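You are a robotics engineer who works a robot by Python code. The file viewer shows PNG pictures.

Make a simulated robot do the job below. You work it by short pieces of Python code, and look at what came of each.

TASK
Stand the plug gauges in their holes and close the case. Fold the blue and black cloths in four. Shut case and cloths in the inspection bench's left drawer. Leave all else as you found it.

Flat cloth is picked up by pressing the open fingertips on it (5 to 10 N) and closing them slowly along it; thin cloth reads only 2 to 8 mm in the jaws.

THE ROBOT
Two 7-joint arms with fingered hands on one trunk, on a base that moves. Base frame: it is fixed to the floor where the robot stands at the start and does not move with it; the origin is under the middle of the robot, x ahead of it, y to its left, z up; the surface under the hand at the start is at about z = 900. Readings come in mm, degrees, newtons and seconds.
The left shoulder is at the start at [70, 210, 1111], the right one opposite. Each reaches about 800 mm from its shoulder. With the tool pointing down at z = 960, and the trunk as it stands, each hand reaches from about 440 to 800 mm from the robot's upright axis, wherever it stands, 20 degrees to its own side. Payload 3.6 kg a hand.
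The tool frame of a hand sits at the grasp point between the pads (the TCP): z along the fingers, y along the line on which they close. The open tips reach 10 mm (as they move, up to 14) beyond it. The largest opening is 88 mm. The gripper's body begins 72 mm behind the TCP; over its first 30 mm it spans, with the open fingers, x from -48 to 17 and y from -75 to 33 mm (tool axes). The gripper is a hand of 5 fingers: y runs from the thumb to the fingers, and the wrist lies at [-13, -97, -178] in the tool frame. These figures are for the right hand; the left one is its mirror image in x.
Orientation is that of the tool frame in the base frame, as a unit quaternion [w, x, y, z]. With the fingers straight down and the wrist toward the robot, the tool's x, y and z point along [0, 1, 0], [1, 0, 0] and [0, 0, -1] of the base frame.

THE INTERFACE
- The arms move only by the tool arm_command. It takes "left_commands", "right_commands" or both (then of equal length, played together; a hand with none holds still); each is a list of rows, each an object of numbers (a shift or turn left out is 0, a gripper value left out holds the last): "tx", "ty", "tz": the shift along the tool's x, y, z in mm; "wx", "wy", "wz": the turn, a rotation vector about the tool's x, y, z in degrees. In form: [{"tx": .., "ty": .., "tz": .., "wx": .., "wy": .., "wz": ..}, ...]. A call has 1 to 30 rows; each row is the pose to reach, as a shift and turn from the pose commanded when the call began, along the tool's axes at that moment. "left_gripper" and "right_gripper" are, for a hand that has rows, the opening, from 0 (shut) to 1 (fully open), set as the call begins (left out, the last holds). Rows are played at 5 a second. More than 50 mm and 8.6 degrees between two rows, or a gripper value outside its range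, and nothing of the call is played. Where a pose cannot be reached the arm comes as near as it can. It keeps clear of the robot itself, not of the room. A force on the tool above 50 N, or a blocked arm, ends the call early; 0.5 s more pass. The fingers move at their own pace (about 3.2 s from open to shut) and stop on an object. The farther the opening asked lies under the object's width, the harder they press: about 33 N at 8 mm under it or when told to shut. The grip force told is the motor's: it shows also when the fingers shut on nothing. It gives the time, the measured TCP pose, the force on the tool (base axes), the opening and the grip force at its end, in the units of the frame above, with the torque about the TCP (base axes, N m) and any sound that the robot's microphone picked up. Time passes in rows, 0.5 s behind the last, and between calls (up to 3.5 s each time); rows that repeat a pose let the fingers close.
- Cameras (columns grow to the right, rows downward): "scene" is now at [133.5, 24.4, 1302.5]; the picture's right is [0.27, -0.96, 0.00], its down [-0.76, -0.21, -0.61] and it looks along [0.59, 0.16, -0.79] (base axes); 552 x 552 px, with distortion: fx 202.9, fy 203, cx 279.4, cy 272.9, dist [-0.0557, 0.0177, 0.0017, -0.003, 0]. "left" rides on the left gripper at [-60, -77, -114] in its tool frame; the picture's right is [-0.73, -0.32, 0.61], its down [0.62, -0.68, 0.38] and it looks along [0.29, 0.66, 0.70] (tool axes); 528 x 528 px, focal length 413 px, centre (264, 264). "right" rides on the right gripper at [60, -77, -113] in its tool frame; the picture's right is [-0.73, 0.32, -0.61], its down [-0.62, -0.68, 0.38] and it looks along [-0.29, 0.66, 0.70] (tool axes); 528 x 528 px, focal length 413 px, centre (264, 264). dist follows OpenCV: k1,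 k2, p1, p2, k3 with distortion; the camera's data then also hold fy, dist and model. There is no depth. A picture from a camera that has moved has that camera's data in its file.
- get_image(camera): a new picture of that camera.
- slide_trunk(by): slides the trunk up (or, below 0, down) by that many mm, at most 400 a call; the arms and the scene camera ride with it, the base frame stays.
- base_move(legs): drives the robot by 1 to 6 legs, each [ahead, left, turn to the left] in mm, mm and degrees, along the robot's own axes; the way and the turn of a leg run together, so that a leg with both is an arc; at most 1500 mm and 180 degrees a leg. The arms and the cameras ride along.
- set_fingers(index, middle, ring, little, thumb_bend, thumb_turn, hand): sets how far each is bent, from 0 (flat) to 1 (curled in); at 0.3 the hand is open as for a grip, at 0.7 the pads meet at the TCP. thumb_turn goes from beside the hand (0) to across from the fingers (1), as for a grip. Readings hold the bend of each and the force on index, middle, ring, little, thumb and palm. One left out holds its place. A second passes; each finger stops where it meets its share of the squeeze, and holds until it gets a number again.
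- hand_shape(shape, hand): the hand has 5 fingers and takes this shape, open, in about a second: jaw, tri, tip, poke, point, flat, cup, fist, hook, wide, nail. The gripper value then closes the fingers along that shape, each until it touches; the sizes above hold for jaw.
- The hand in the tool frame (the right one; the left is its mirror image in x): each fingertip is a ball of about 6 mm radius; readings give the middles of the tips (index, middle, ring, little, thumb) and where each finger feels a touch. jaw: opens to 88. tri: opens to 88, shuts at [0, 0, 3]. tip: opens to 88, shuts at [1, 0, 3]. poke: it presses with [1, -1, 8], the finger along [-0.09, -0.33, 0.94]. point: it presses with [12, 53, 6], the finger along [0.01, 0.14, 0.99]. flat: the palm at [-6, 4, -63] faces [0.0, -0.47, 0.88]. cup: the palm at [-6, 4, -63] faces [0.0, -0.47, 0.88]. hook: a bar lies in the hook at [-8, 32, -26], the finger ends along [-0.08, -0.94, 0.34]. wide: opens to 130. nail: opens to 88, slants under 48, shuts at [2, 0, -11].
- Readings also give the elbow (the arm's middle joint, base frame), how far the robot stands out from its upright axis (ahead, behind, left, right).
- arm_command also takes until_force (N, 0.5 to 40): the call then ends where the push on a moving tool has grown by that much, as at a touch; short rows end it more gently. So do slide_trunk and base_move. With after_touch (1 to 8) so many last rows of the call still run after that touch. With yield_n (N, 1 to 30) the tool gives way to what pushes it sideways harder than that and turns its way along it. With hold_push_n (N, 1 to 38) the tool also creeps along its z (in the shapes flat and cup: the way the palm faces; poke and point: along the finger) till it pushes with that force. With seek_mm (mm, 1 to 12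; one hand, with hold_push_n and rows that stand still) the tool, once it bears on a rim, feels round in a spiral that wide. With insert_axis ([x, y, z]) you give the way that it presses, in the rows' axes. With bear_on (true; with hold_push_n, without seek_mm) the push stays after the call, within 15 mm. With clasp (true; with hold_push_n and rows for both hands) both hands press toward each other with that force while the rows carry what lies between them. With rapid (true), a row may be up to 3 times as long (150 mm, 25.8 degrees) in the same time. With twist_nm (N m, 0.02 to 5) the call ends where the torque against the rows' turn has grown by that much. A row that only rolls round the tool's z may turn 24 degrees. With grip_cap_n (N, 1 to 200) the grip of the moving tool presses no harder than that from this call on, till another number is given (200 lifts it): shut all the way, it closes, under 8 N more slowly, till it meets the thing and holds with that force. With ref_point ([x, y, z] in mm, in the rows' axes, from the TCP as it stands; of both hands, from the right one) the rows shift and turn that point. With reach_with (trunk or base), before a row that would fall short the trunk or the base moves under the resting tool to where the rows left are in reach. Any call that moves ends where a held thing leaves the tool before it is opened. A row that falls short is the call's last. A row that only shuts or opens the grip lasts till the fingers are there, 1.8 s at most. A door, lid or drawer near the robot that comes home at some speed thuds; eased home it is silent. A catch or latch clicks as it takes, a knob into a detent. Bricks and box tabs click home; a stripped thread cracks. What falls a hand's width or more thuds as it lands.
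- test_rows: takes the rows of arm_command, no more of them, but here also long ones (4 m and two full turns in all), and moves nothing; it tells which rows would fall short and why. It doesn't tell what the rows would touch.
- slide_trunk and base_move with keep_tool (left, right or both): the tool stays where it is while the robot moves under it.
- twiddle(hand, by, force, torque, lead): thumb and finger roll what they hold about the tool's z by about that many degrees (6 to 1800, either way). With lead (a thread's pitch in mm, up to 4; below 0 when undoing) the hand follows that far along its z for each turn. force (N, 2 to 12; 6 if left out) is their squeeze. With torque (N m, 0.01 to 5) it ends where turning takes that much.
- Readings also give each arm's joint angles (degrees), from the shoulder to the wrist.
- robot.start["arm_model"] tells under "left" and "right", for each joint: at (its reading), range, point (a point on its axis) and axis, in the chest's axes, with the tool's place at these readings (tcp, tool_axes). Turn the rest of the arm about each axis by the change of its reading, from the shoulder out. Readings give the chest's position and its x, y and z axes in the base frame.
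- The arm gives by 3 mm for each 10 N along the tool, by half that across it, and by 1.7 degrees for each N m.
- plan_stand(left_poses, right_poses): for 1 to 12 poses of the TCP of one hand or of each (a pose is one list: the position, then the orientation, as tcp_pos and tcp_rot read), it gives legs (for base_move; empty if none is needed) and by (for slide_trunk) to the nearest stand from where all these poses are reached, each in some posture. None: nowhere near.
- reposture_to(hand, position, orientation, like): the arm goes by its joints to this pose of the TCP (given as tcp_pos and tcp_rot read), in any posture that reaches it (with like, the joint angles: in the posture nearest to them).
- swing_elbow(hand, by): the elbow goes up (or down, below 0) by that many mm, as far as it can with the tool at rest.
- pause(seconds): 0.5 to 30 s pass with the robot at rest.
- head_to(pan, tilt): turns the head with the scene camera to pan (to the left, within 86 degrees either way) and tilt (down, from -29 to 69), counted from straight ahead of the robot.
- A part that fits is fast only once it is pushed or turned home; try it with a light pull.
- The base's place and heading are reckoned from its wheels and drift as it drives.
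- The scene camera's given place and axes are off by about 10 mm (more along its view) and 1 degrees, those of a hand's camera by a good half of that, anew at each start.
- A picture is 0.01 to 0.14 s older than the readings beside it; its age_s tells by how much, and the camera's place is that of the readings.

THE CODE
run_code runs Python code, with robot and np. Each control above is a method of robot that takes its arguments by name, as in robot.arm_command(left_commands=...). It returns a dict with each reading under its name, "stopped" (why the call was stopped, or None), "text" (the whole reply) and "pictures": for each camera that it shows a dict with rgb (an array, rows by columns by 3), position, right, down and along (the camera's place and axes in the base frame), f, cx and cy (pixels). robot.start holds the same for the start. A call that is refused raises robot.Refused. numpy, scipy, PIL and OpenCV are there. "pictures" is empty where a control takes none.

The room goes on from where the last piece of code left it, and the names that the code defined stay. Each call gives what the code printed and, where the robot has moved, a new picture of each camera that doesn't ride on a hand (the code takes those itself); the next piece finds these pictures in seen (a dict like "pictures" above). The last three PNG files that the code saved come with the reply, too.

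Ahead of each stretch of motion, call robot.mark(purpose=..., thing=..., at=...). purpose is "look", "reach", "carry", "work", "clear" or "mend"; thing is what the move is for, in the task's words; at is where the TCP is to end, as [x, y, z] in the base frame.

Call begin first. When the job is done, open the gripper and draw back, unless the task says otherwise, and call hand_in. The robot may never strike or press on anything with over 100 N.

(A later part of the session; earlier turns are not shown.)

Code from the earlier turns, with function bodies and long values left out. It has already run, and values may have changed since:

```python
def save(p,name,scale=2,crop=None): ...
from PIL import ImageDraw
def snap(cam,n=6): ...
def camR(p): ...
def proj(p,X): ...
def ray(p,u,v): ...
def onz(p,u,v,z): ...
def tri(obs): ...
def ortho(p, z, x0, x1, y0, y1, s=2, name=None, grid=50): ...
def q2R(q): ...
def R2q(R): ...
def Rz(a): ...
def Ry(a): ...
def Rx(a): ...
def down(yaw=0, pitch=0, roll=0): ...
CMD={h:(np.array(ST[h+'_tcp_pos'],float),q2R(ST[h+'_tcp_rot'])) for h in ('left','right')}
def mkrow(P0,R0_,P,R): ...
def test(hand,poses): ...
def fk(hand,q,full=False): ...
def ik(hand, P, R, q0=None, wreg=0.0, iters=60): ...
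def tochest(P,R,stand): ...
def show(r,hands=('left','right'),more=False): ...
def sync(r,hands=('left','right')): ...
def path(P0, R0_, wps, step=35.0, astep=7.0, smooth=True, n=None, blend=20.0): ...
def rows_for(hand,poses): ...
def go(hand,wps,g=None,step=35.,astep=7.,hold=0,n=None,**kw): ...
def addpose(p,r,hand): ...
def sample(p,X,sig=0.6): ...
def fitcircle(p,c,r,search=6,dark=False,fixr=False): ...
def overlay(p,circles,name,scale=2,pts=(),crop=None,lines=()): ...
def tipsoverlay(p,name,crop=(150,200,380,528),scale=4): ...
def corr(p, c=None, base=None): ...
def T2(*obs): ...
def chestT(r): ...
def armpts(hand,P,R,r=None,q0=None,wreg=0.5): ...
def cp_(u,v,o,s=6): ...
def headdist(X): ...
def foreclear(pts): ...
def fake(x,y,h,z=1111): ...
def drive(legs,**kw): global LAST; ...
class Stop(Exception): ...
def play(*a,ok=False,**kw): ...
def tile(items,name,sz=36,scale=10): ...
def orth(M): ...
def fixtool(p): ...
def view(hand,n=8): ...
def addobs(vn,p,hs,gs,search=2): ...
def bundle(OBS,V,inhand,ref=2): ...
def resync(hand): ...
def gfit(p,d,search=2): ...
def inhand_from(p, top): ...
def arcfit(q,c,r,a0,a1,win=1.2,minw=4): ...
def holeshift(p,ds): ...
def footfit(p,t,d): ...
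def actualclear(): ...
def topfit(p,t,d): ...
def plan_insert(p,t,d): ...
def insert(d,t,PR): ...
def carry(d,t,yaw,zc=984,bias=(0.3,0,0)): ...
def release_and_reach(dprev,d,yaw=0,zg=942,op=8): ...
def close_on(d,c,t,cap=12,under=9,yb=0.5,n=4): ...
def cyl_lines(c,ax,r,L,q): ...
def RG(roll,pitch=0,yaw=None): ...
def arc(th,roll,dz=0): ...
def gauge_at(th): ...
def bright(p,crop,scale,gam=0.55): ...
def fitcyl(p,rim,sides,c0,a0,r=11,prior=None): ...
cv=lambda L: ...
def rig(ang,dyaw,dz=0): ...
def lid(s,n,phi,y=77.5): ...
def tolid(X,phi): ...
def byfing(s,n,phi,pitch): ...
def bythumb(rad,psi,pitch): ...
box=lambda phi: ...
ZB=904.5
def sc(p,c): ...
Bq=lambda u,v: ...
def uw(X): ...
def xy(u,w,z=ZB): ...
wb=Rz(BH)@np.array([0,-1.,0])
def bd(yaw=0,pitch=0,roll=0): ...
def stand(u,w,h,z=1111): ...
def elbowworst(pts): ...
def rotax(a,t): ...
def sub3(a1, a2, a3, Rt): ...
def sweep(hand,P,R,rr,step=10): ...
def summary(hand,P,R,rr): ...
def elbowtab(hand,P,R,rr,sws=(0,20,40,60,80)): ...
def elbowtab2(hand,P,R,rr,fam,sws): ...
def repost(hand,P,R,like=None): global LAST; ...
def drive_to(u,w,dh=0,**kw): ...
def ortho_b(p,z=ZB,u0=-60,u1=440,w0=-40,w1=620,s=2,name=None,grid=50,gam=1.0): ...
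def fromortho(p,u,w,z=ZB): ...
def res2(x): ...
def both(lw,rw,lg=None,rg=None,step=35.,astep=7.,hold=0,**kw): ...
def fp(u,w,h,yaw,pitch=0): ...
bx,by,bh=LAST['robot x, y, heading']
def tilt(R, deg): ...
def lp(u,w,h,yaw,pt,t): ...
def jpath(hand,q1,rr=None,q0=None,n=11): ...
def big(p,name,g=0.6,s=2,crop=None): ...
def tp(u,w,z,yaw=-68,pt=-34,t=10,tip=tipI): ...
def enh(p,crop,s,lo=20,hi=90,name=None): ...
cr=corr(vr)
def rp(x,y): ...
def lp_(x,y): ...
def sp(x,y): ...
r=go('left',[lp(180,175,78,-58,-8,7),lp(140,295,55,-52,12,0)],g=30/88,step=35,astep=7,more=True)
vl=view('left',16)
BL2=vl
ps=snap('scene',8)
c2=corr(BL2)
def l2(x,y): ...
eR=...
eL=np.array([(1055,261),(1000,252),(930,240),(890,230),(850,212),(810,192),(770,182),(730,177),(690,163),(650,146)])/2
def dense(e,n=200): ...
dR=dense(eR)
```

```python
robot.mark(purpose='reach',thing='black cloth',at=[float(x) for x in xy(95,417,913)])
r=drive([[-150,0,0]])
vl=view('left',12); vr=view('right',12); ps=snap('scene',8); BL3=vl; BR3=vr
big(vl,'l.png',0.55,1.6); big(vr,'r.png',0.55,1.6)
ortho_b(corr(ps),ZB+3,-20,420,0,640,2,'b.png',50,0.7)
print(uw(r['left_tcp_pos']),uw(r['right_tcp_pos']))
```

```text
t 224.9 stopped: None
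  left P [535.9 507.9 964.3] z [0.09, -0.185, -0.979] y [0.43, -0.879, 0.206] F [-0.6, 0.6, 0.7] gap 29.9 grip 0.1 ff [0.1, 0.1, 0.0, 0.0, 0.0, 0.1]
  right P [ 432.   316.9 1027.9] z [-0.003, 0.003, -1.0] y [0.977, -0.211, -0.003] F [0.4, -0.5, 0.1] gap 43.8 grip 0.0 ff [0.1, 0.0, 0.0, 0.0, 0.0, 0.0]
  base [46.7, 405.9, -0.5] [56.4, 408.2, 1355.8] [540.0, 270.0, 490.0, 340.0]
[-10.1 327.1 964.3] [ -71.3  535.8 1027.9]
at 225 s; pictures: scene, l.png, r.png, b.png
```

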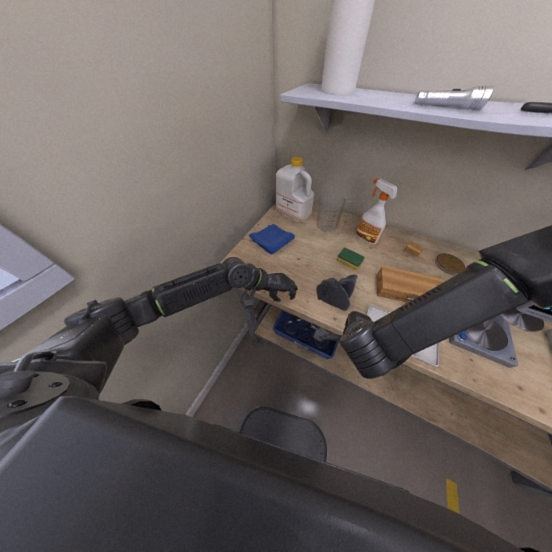

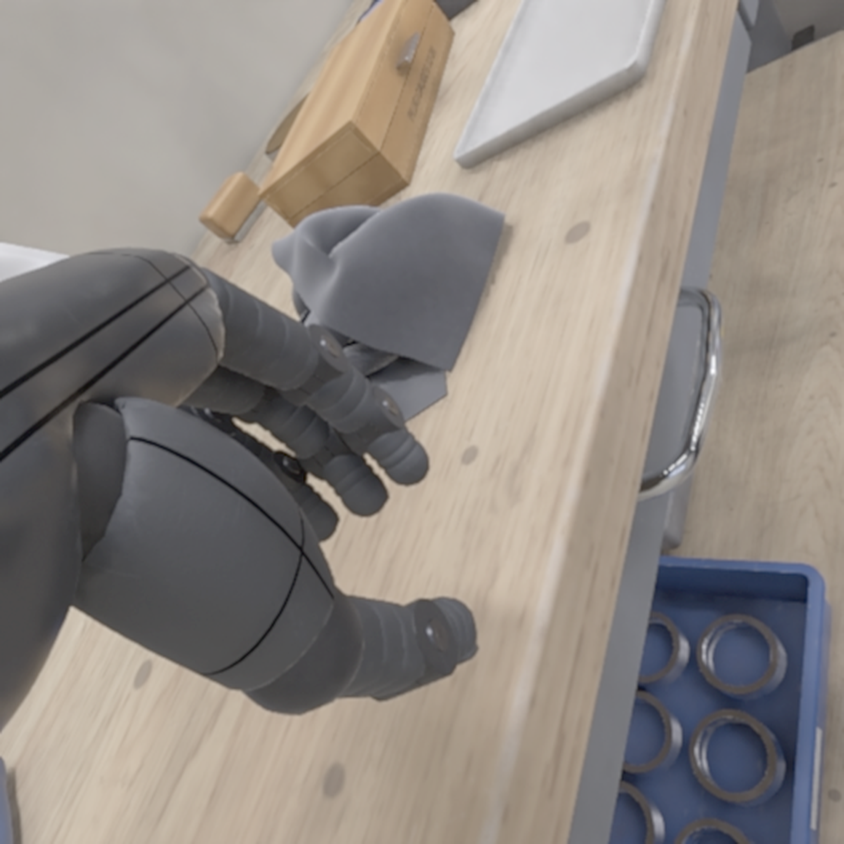

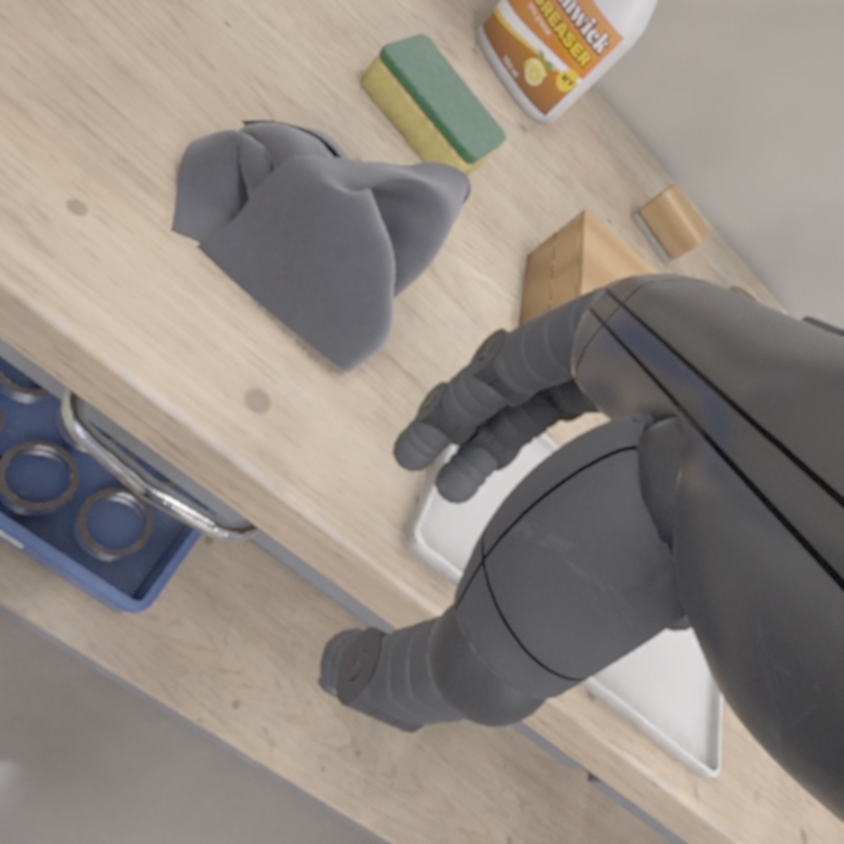

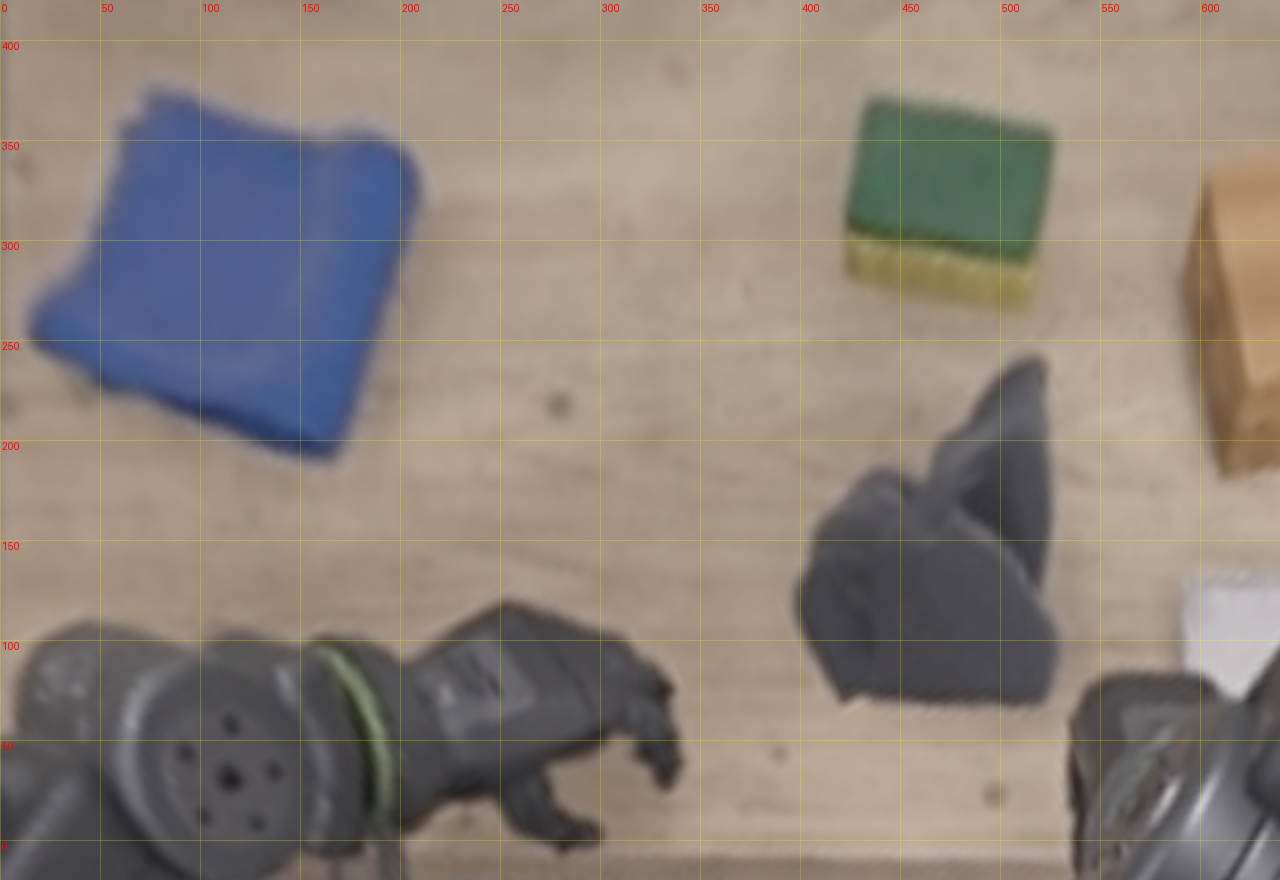

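```python
cl=corr(BL3); cr=corr(BR3); cs=corr(ps)
L=lambda x,y:(cl,x/1.6,y/1.6); Rr=lambda x,y:(cr,x/1.6,y/1.6)
for n,o in dict(A2=[L(446,395),Rr(172,230)],A=[L(451,371),Rr(199,247)],fold=[L(504,215),Rr(346,371)],knot1=[L(469,455),Rr(78,207)],knot2=[L(577,232),Rr(258,400)]).items():
    X,e=tri(o); print(n,np.round(uw(X),1),np.round(e,1))
for px in ((75,280),(0,225),(0,330),(50,265)):
    d=ray(cs,*px); o=np.array(cs['position'])
    for wv in (-55,0,50):
        t=(wv-uw(o)[1])/(d@wb); print(px,wv,np.round(uw(o+t*d)))
big(ps,'s.png',0.8,5,(0,190,160,400))
enh(BL3,(380,160,480,330),6,10,200,'l.png'); enh(BR3,(20,220,180,360),6,10,200,'r.png')
```

```text
A2 [ 73.3 420.4 901.9] [0.8 0.8]
A [ 76.1 433.7 901.8] [0.7 0.7]
fold [ 72.5 523.5 906.6] [1.2 1.2]
knot1 [ 49.  389.4 901. ] [0.5 0.5]
knot2 [ 28.4 498.2 901. ] [0.6 0.6]
(75, 280) -55 [-302.  -55. 1188.]
(75, 280) 0 [-304.    0. 1225.]
(75, 280) 50 [-307.   50. 1258.]
(0, 225) -55 [-299.  -55. 1338.]
(0, 225) 0 [-302.   -0. 1359.]
(0, 225) 50 [-305.   50. 1378.]
(0, 330) -55 [-431.  -55. 1192.]
(0, 330) 0 [-420.    0. 1228.]
(0, 330) 50 [-410.   50. 1261.]
(50, 265) -55 [-306.  -55. 1244.]
(50, 265) 0 [-308.    0. 1275.]
(50, 265) 50 [-310.   50. 1303.]
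at 225 s; pictures: s.png, l.png, r.png
```

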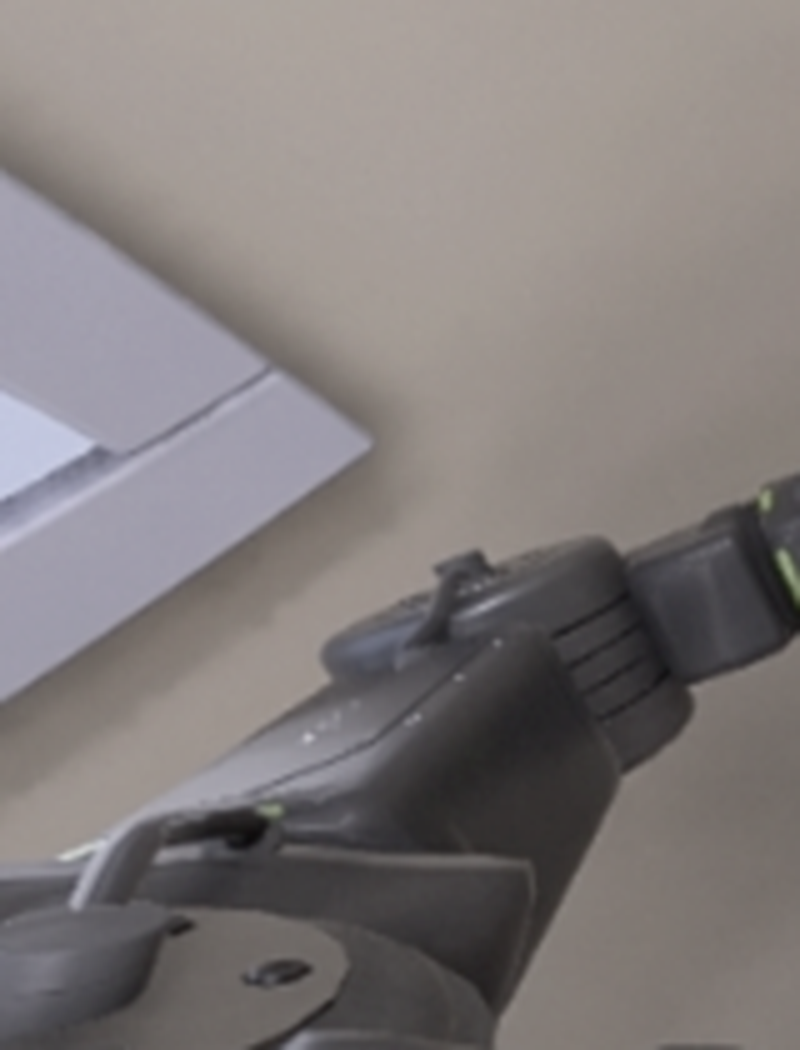

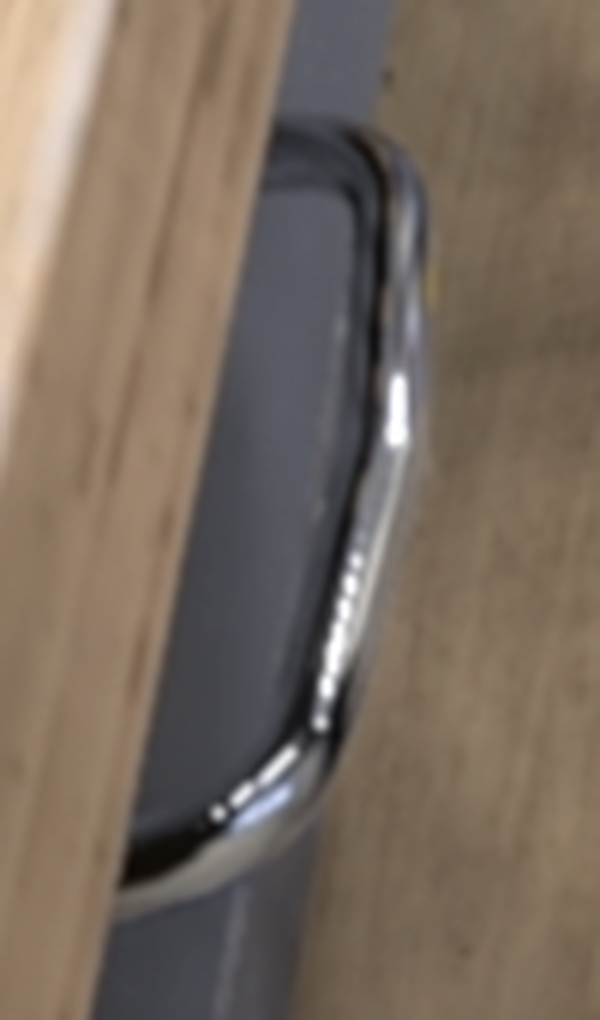

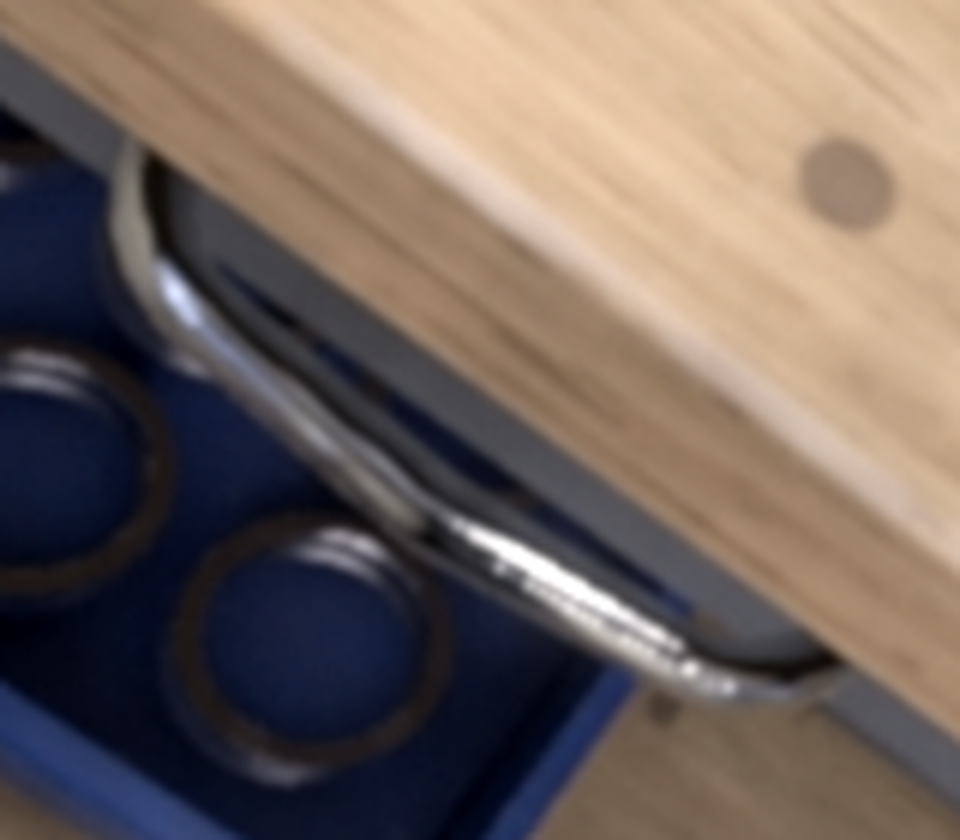

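```python
lw=[fp(55,385,52,-22,5),fp(94,417,36,4,0)]
print(test('left',lw))
r=go('left',lw,g=24/88,step=30,astep=7.5,more=True)
print(uw(r['left_elbow']))
vl=view('left',12); vr=view('right',8)
big(vl,'l.png',0.55,1.8); big(vr,'r.png',0.55,3,(0,0,330,280))
cl=corr(vl)
I=ortho_b(cl,ZB+2,50,170,370,490,6,None,10,0.5); d=ImageDraw.Draw(I)
for t in r['left_fingertips']:
    X=uw(np.array(r['left_tcp_pos'])+q2R(r['left_tcp_rot'])@np.array(t)); x=(X[1]-370)*6; y=(170-X[0])*6; d.ellipse([x-36,y-36,x+36,y+36],outline=(0,255,0))
I.save('a.png')
```

```text
every row is in reach
left fingertips at the last pose, as now bent (base frame): [[638.0, 390.0, 946.0], [640.0, 404.0, 946.0], [643.0, 418.0, 949.0], [646.0, 431.0, 959.0], [597.0, 401.0, 947.0]]
t 227.4 stopped: None
  left P [617.5 397.6 949.6] z [0.003, -0.0, -1.0] y [0.99, -0.142, 0.003] F [-0.5, 0.2, -0.1] gap 23.7 grip 0.1 ff [0.1, 0.1, 0.0, 0.0, 0.0, 0.0]
   q [33.5, 6.0, -48.4, 79.8, 4.6, -69.4, 40.9] elbow [309.0, 626.0, 1110.0] tips [[-4.4, 16.9, 2.8], [9.0, 18.3, 3.8], [22.9, 19.6, -0.3], [35.4, 20.6, -10.1], [1.1, -19.0, 3.4]] bend [0.6, 0.6, 0.59, 0.59, 0.6, 1.0] T [-0.06, -0.01, 0.02]
  extra {"left joints allow a turn about the tool's z of": [100.0, -20.0]}
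[-256.8  259.6 1110. ]
at 227 s; pictures: scene, l.png, r.png, a.png
```

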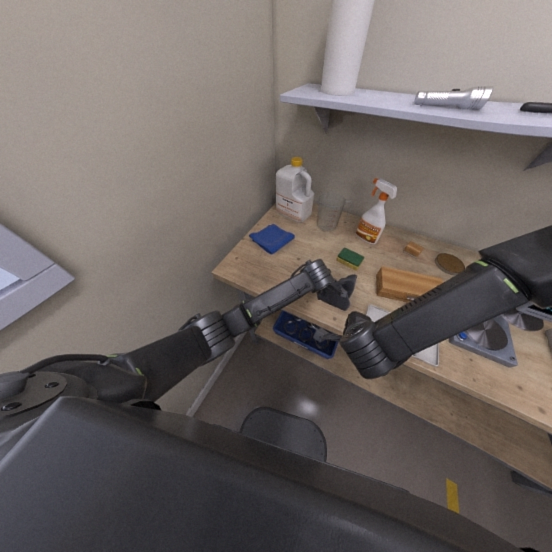

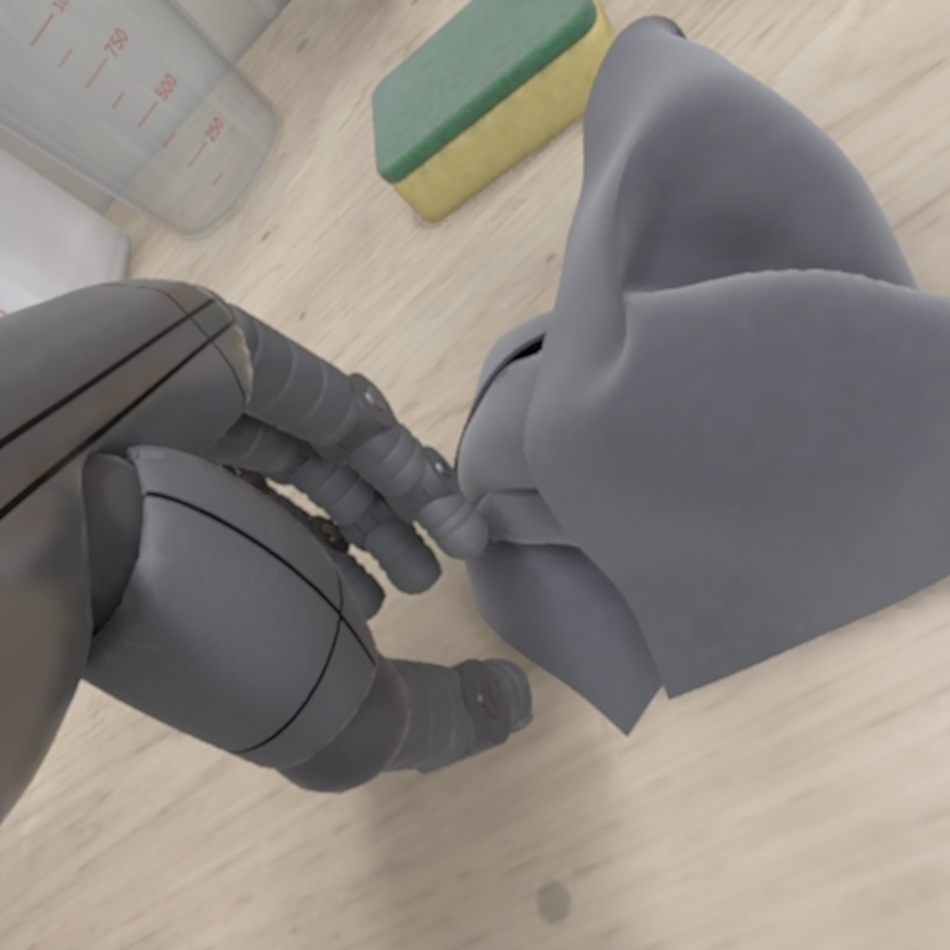

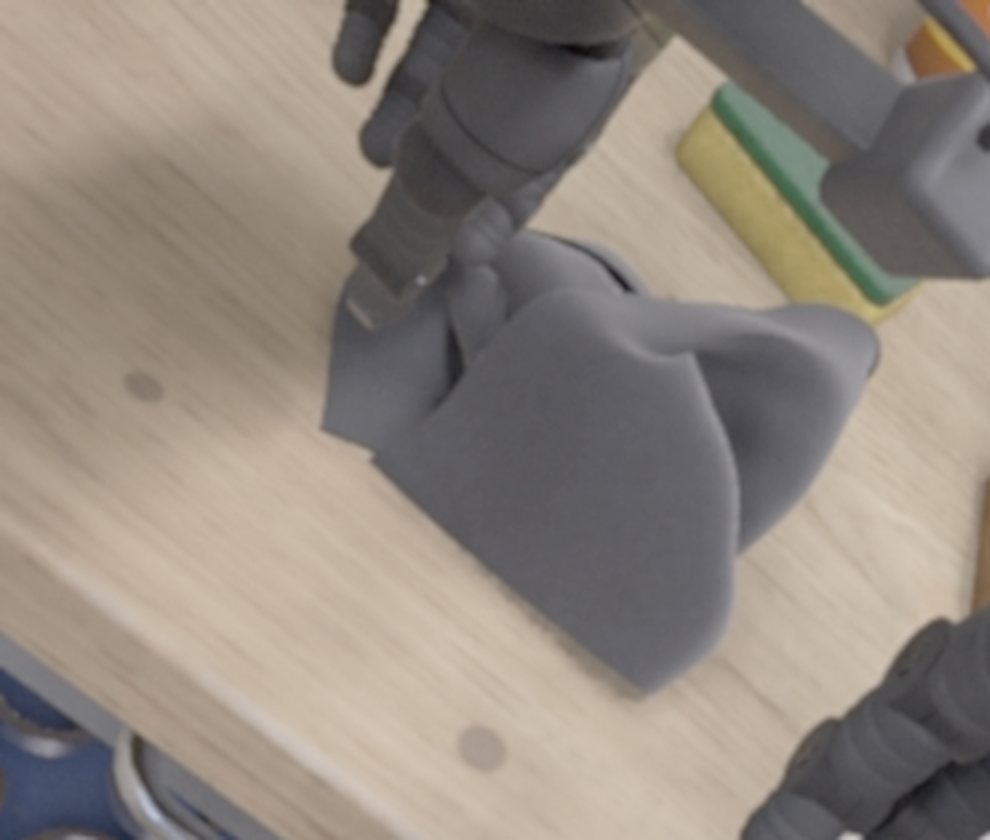

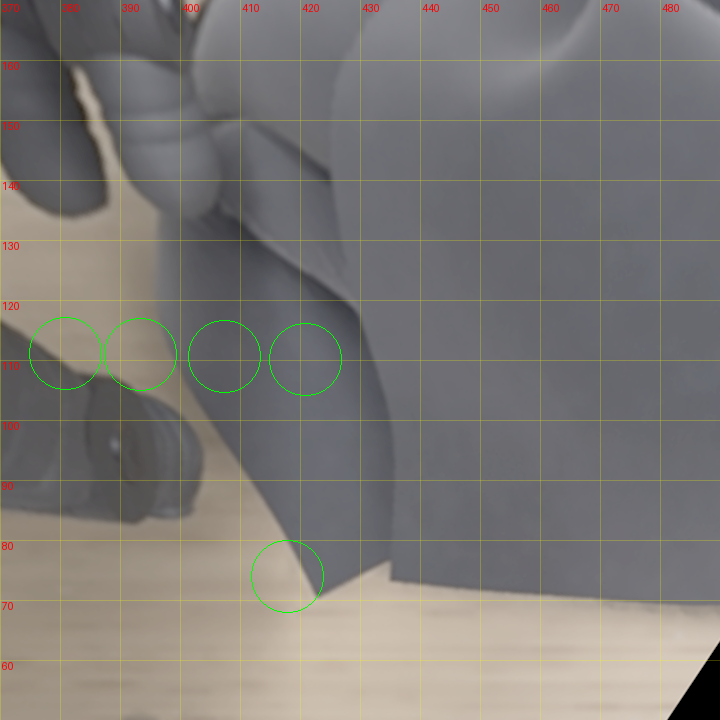

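```python
go('left',[fp(94.5,420,20,14),fp(94.5,420,6,14)],step=12)
r=play(left=[CMD['left']]*5,hold_push_n=7)
r=play(left=[CMD['left']]*7,lg=0,hold_push_n=7,grip_cap_n=30,more=True)
vl=view('left',8); vr=view('right',8)
big(vl,'l.png',0.55,1.8); big(vr,'r.png',0.55,3,(0,0,330,280))
```

```text
t 229.4 stopped: None
  left P [618.  395.3 919.5] z [0.0, 0.0, -1.0] y [1.0, 0.028, 0.0] F [-0.6, -0.4, 0.6] gap 23.7 grip 0.1 ff [0.1, 0.1, 0.0, 0.1, 0.0, 0.0]
  extra {"left joints allow a turn about the tool's z of": [100.0, -30.0]}
t 231.1 stopped: None
  left P [618.  395.2 910.2] z [0.003, 0.0, -1.0] y [1.0, 0.028, 0.003] F [-0.5, 0.4, 8.4] gap 25.1 grip 0.1 ff [0.1, 0.1, 0.0, 0.1, 0.0, 0.1]
  extra {'left_mean force': [-0.17, -0.04, 2.79], 'right_mean force': [0.56, -0.29, 0.24], "left joints allow a turn about the tool's z of": [100.0, -30.0]}
t 234.1 stopped: None
  left P [618.7 394.7 911. ] z [0.001, -0.001, -1.0] y [1.0, 0.025, 0.001] F [0.0, -0.4, 6.3] gap 0.0 grip 30.1 ff [0.1, 0.0, 0.0, 0.0, 0.0, 0.0]
   q [31.9, 1.2, -47.9, 70.5, -4.2, -67.0, 51.1] elbow [302.0, 601.0, 1105.0] tips [[-5.3, 1.2, 2.9], [8.7, 2.0, 3.0], [22.6, -0.4, 0.6], [35.4, 0.4, -9.8], [-1.3, -4.0, 1.6]] bend [0.7, 0.71, 0.72, 0.72, 0.7, 1.0] T [0.05, 0.06, 0.05]
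  extra {'left_mean force': [0.05, -0.24, 6.64], 'right_mean force': [0.66, -0.4, 0.29], "left joints allow a turn about the tool's z of": [100.0, -30.0]}
at 234 s; pictures: scene, l.png, r.png
```

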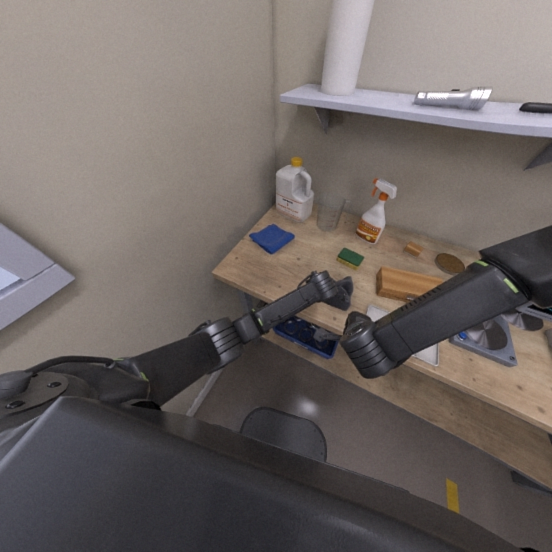

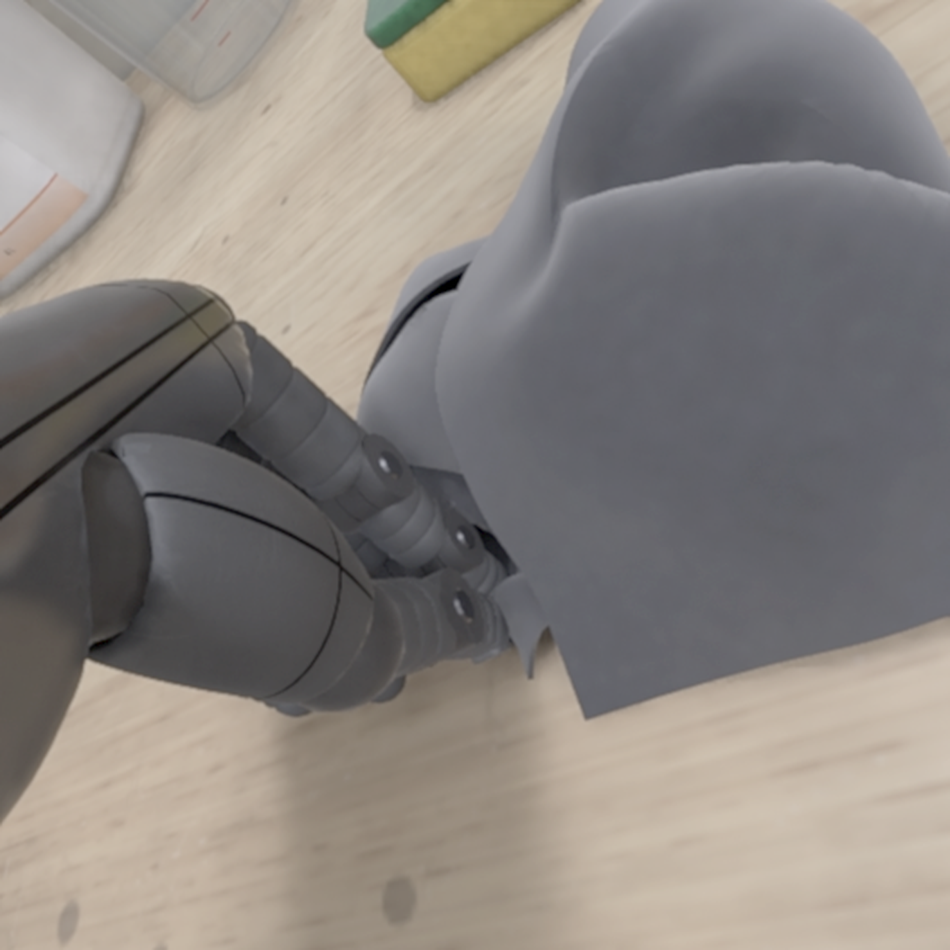

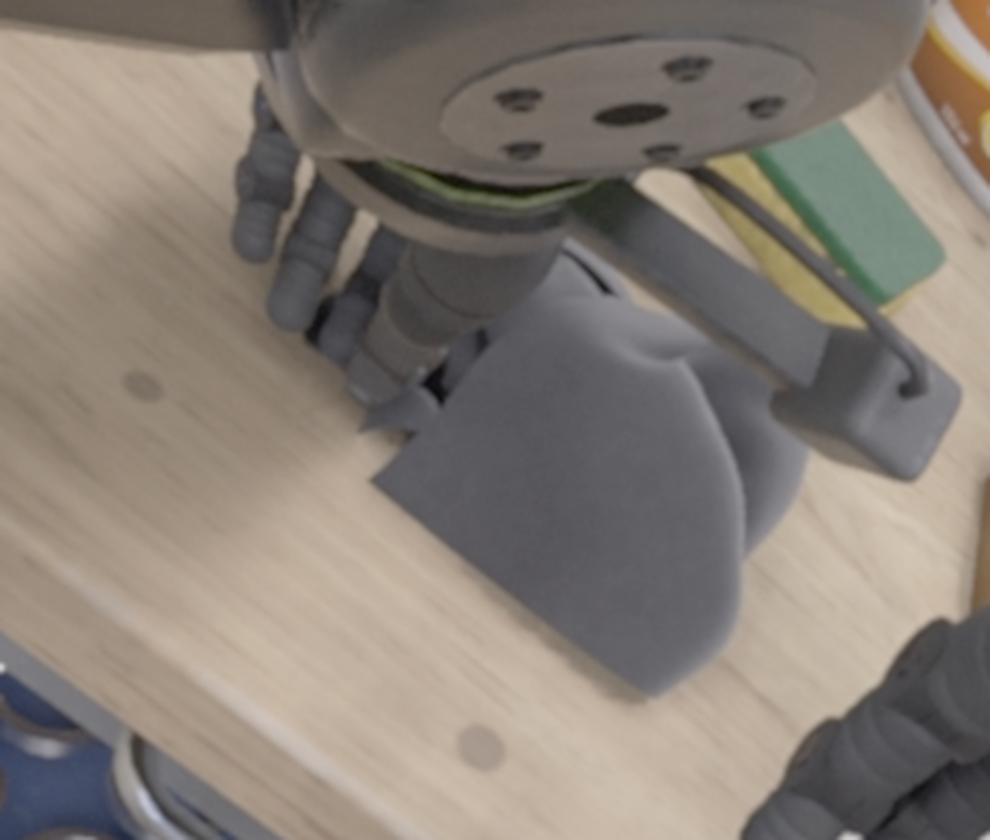

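```python
vl=view('left',24); vr=view('right',24)
enh(vl,(190,260,340,410),7,8,80,'l.png'); enh(vr,(80,80,180,175),11,8,90,'r.png')
```

```text
at 234 s; pictures: l.png, r.png
```

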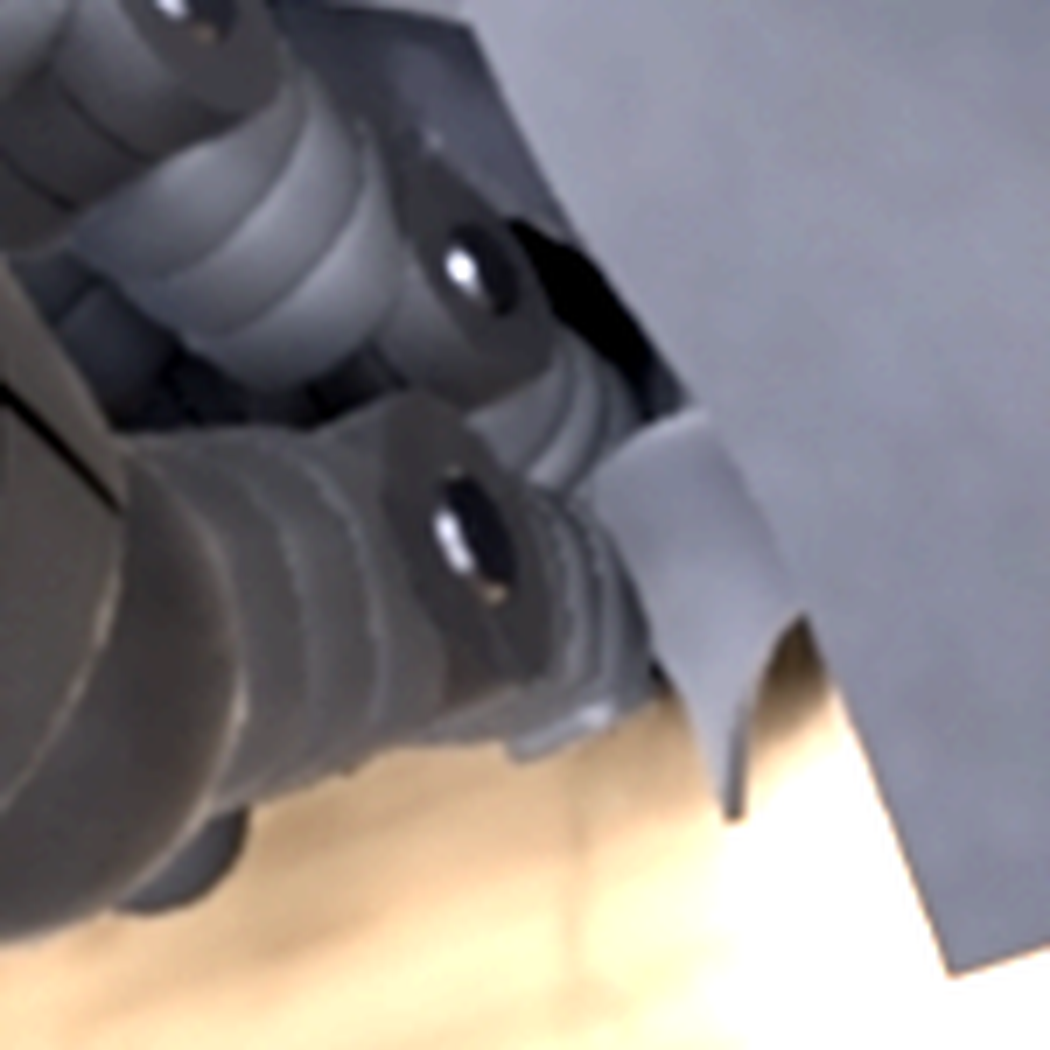

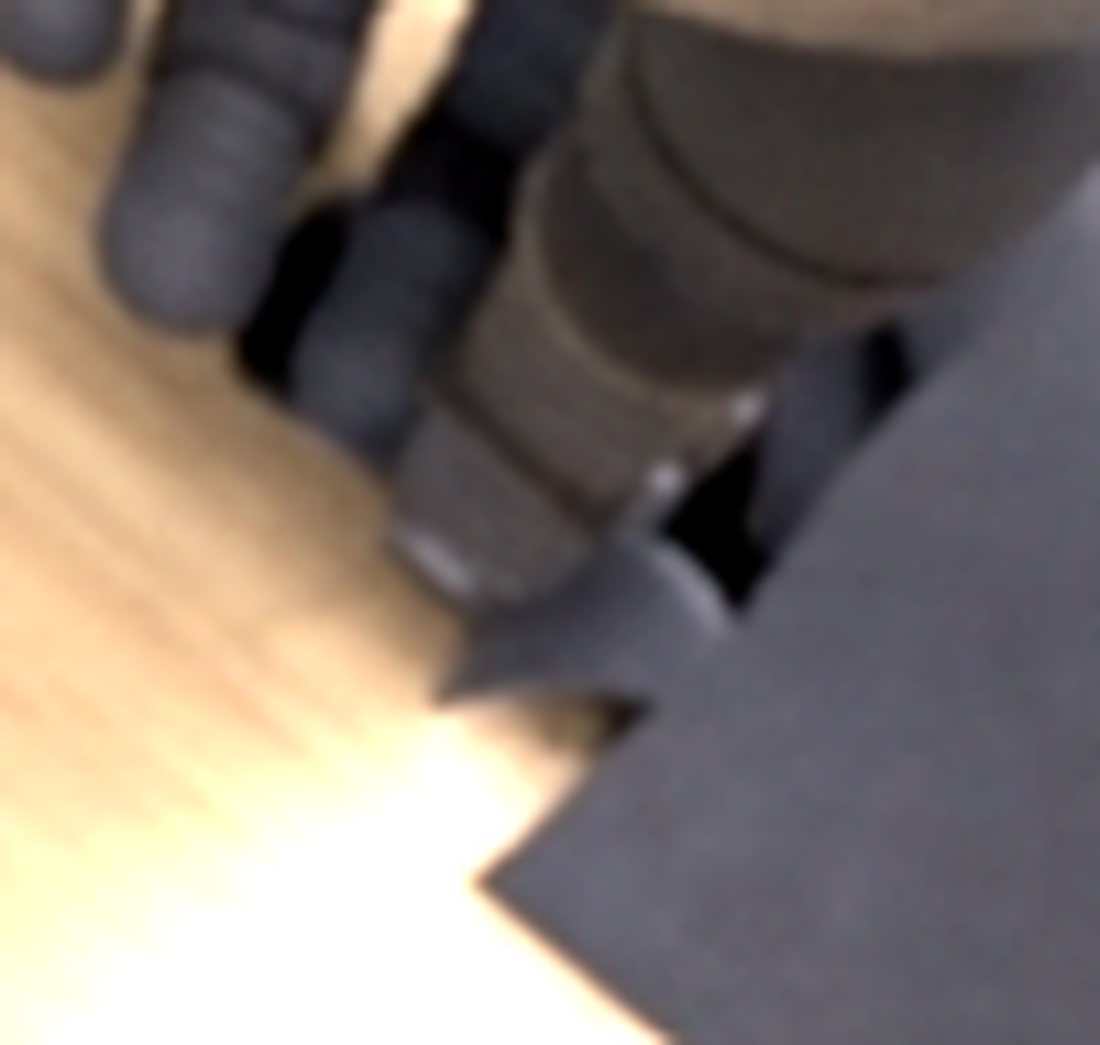

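```python
robot.mark(purpose='work',thing='black cloth',at=[float(x) for x in xy(80,370,928)])
r=go('left',[fp(92,414,8,13),fp(82,375,14,4)],step=12,more=True)
vl=view('left',12); vr=view('right',12)
big(vl,'l.png',0.55,1.8); big(vr,'r.png',0.55,3,(0,0,330,280))
```

```text
NOTE left off by [-0.7  1.  -3. ]
t 235.8 stopped: None
  left P [615.1 442.6 924. ] z [0.0, 0.003, -1.0] y [0.991, -0.134, -0.0] F [-0.5, -0.4, 0.2] gap 0.0 grip 29.6 ff [0.1, 0.1, 0.0, 0.1, 0.0, 0.0]
   q [30.1, 11.4, -46.4, 81.3, 6.3, -65.3, 39.0] elbow [294.0, 656.0, 1102.0] tips [[-5.3, 1.2, 2.9], [8.7, 2.0, 3.0], [22.6, -0.4, 0.6], [35.4, 0.4, -9.8], [-1.3, -4.0, 1.6]] bend [0.7, 0.71, 0.72, 0.72, 0.7, 1.0] T [0.02, 0.01, 0.08]
  extra {"left joints allow a turn about the tool's z of": [100.0, -30.0]}
at 236 s; pictures: scene, l.png, r.png
```

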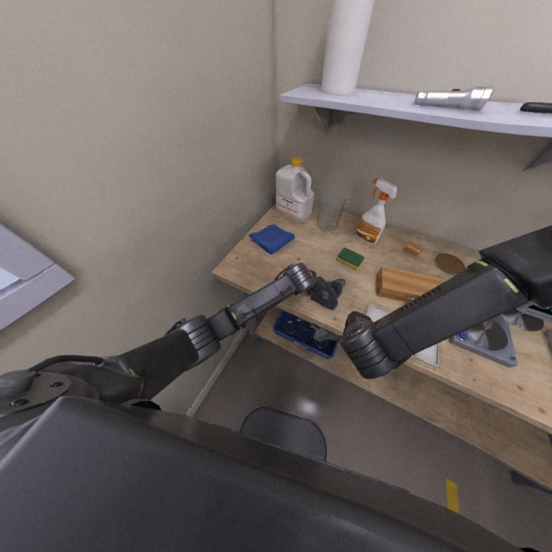

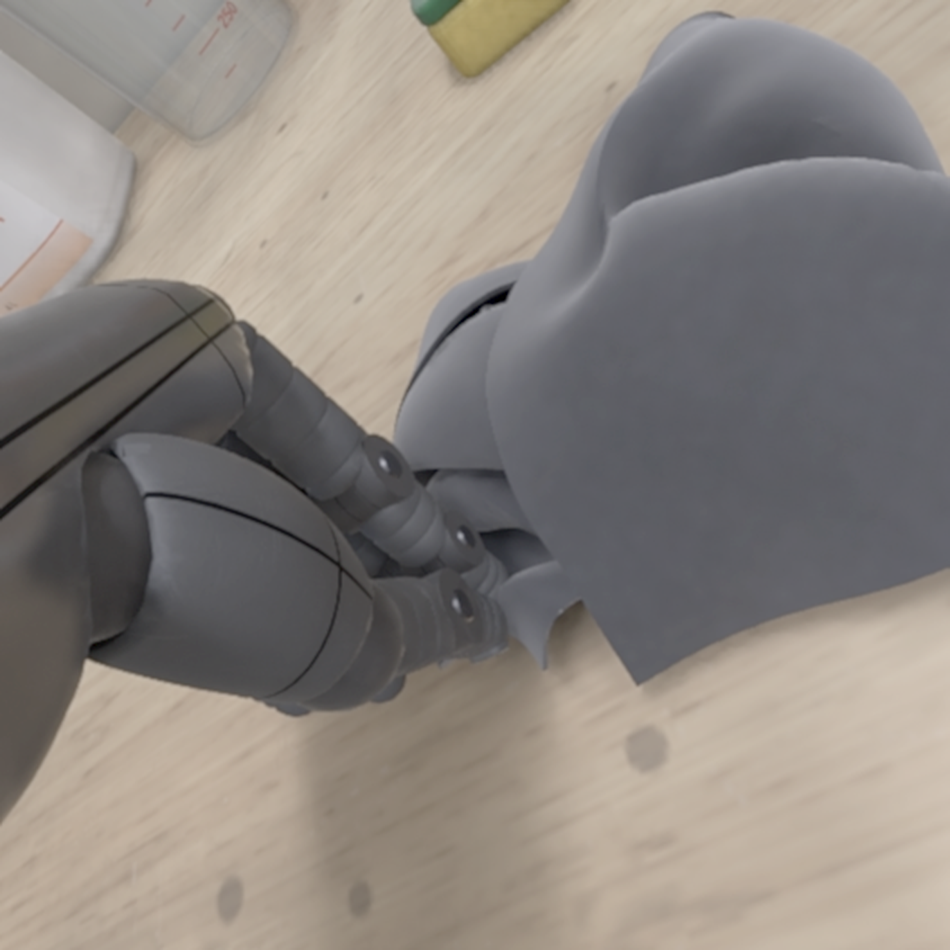

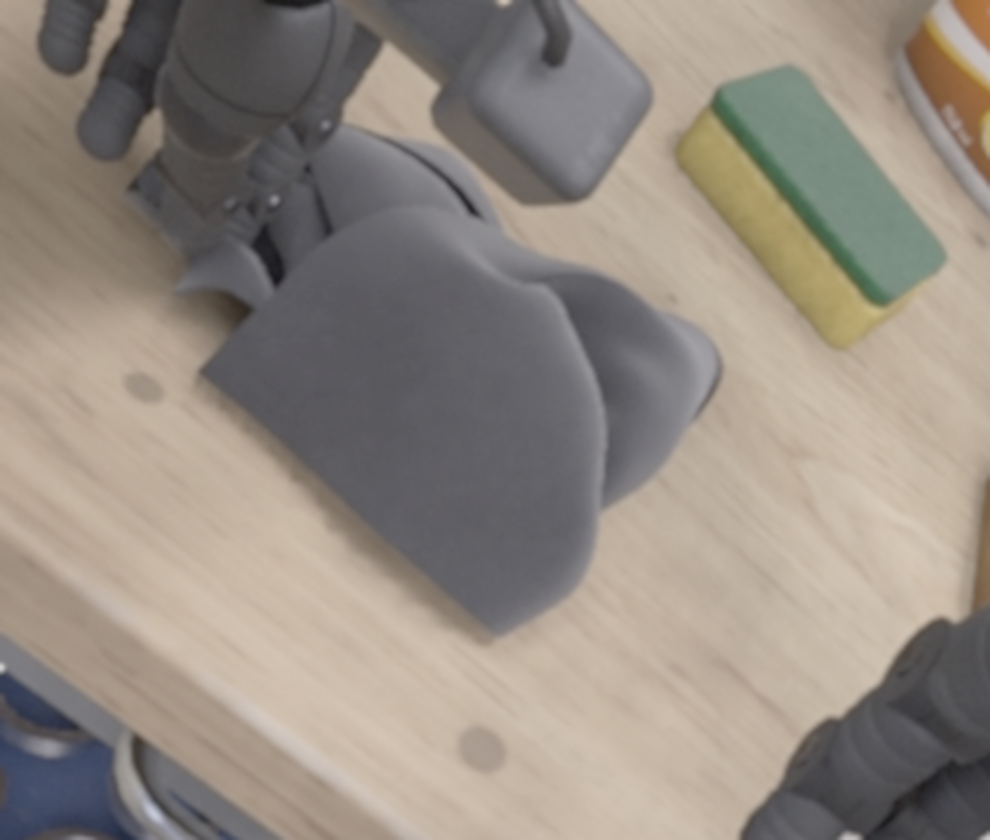

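```python
lw=[fp(84,360,70,-2,8),fp(90,320,190,-10,28)]
print(test('left',lw))
robot.mark(purpose='work',thing='black cloth',at=[float(x) for x in lw[-1][0]])
r=go('left',lw,step=20,more=True); print(uw(r['left_elbow']))
vl=view('left',8); vr=view('right',12); ps=snap('scene',12)
big(vl,'l.png',0.55,1.6); big(vr,'r.png',0.55,1.8); big(ps,'s.png',0.6,6,(240,200,400,340))
```

```text
every row is in reach
left fingertips at the last pose, as now bent (base frame): [[635.0, 488.0, 1098.0], [640.0, 501.0, 1098.0], [642.0, 516.0, 1098.0], [643.0, 529.0, 1109.0], [631.0, 494.0, 1096.0]]
  NOTE left off by [-1.3  0.1 -3. ]
t 239.3 stopped: None
  left P [ 633.9  493.8 1100. ] z [0.438, -0.171, -0.883] y [0.817, -0.334, 0.47] F [-1.7, 0.1, 0.5] gap 0.0 grip 30.0 ff [0.0, 0.1, 0.0, 0.0, 0.0, 0.0]
   q [28.9, 31.5, -38.8, 111.2, 14.7, -52.0, 30.7] elbow [275.0, 761.0, 1129.0] tips [[-4.6, 3.1, 4.5], [8.7, 2.0, 3.0], [22.6, -0.4, 0.6], [35.4, 0.4, -9.8], [-2.3, -3.5, 3.2]] bend [0.7, 0.71, 0.72, 0.72, 0.7, 1.0] T [0.0, 0.04, 0.12]
  extra {"left joints allow a turn about the tool's z of": [220.0, -50.0]}
[-318.6  134.9 1129. ]
at 239 s; pictures: scene, l.png, r.png, s.png
```

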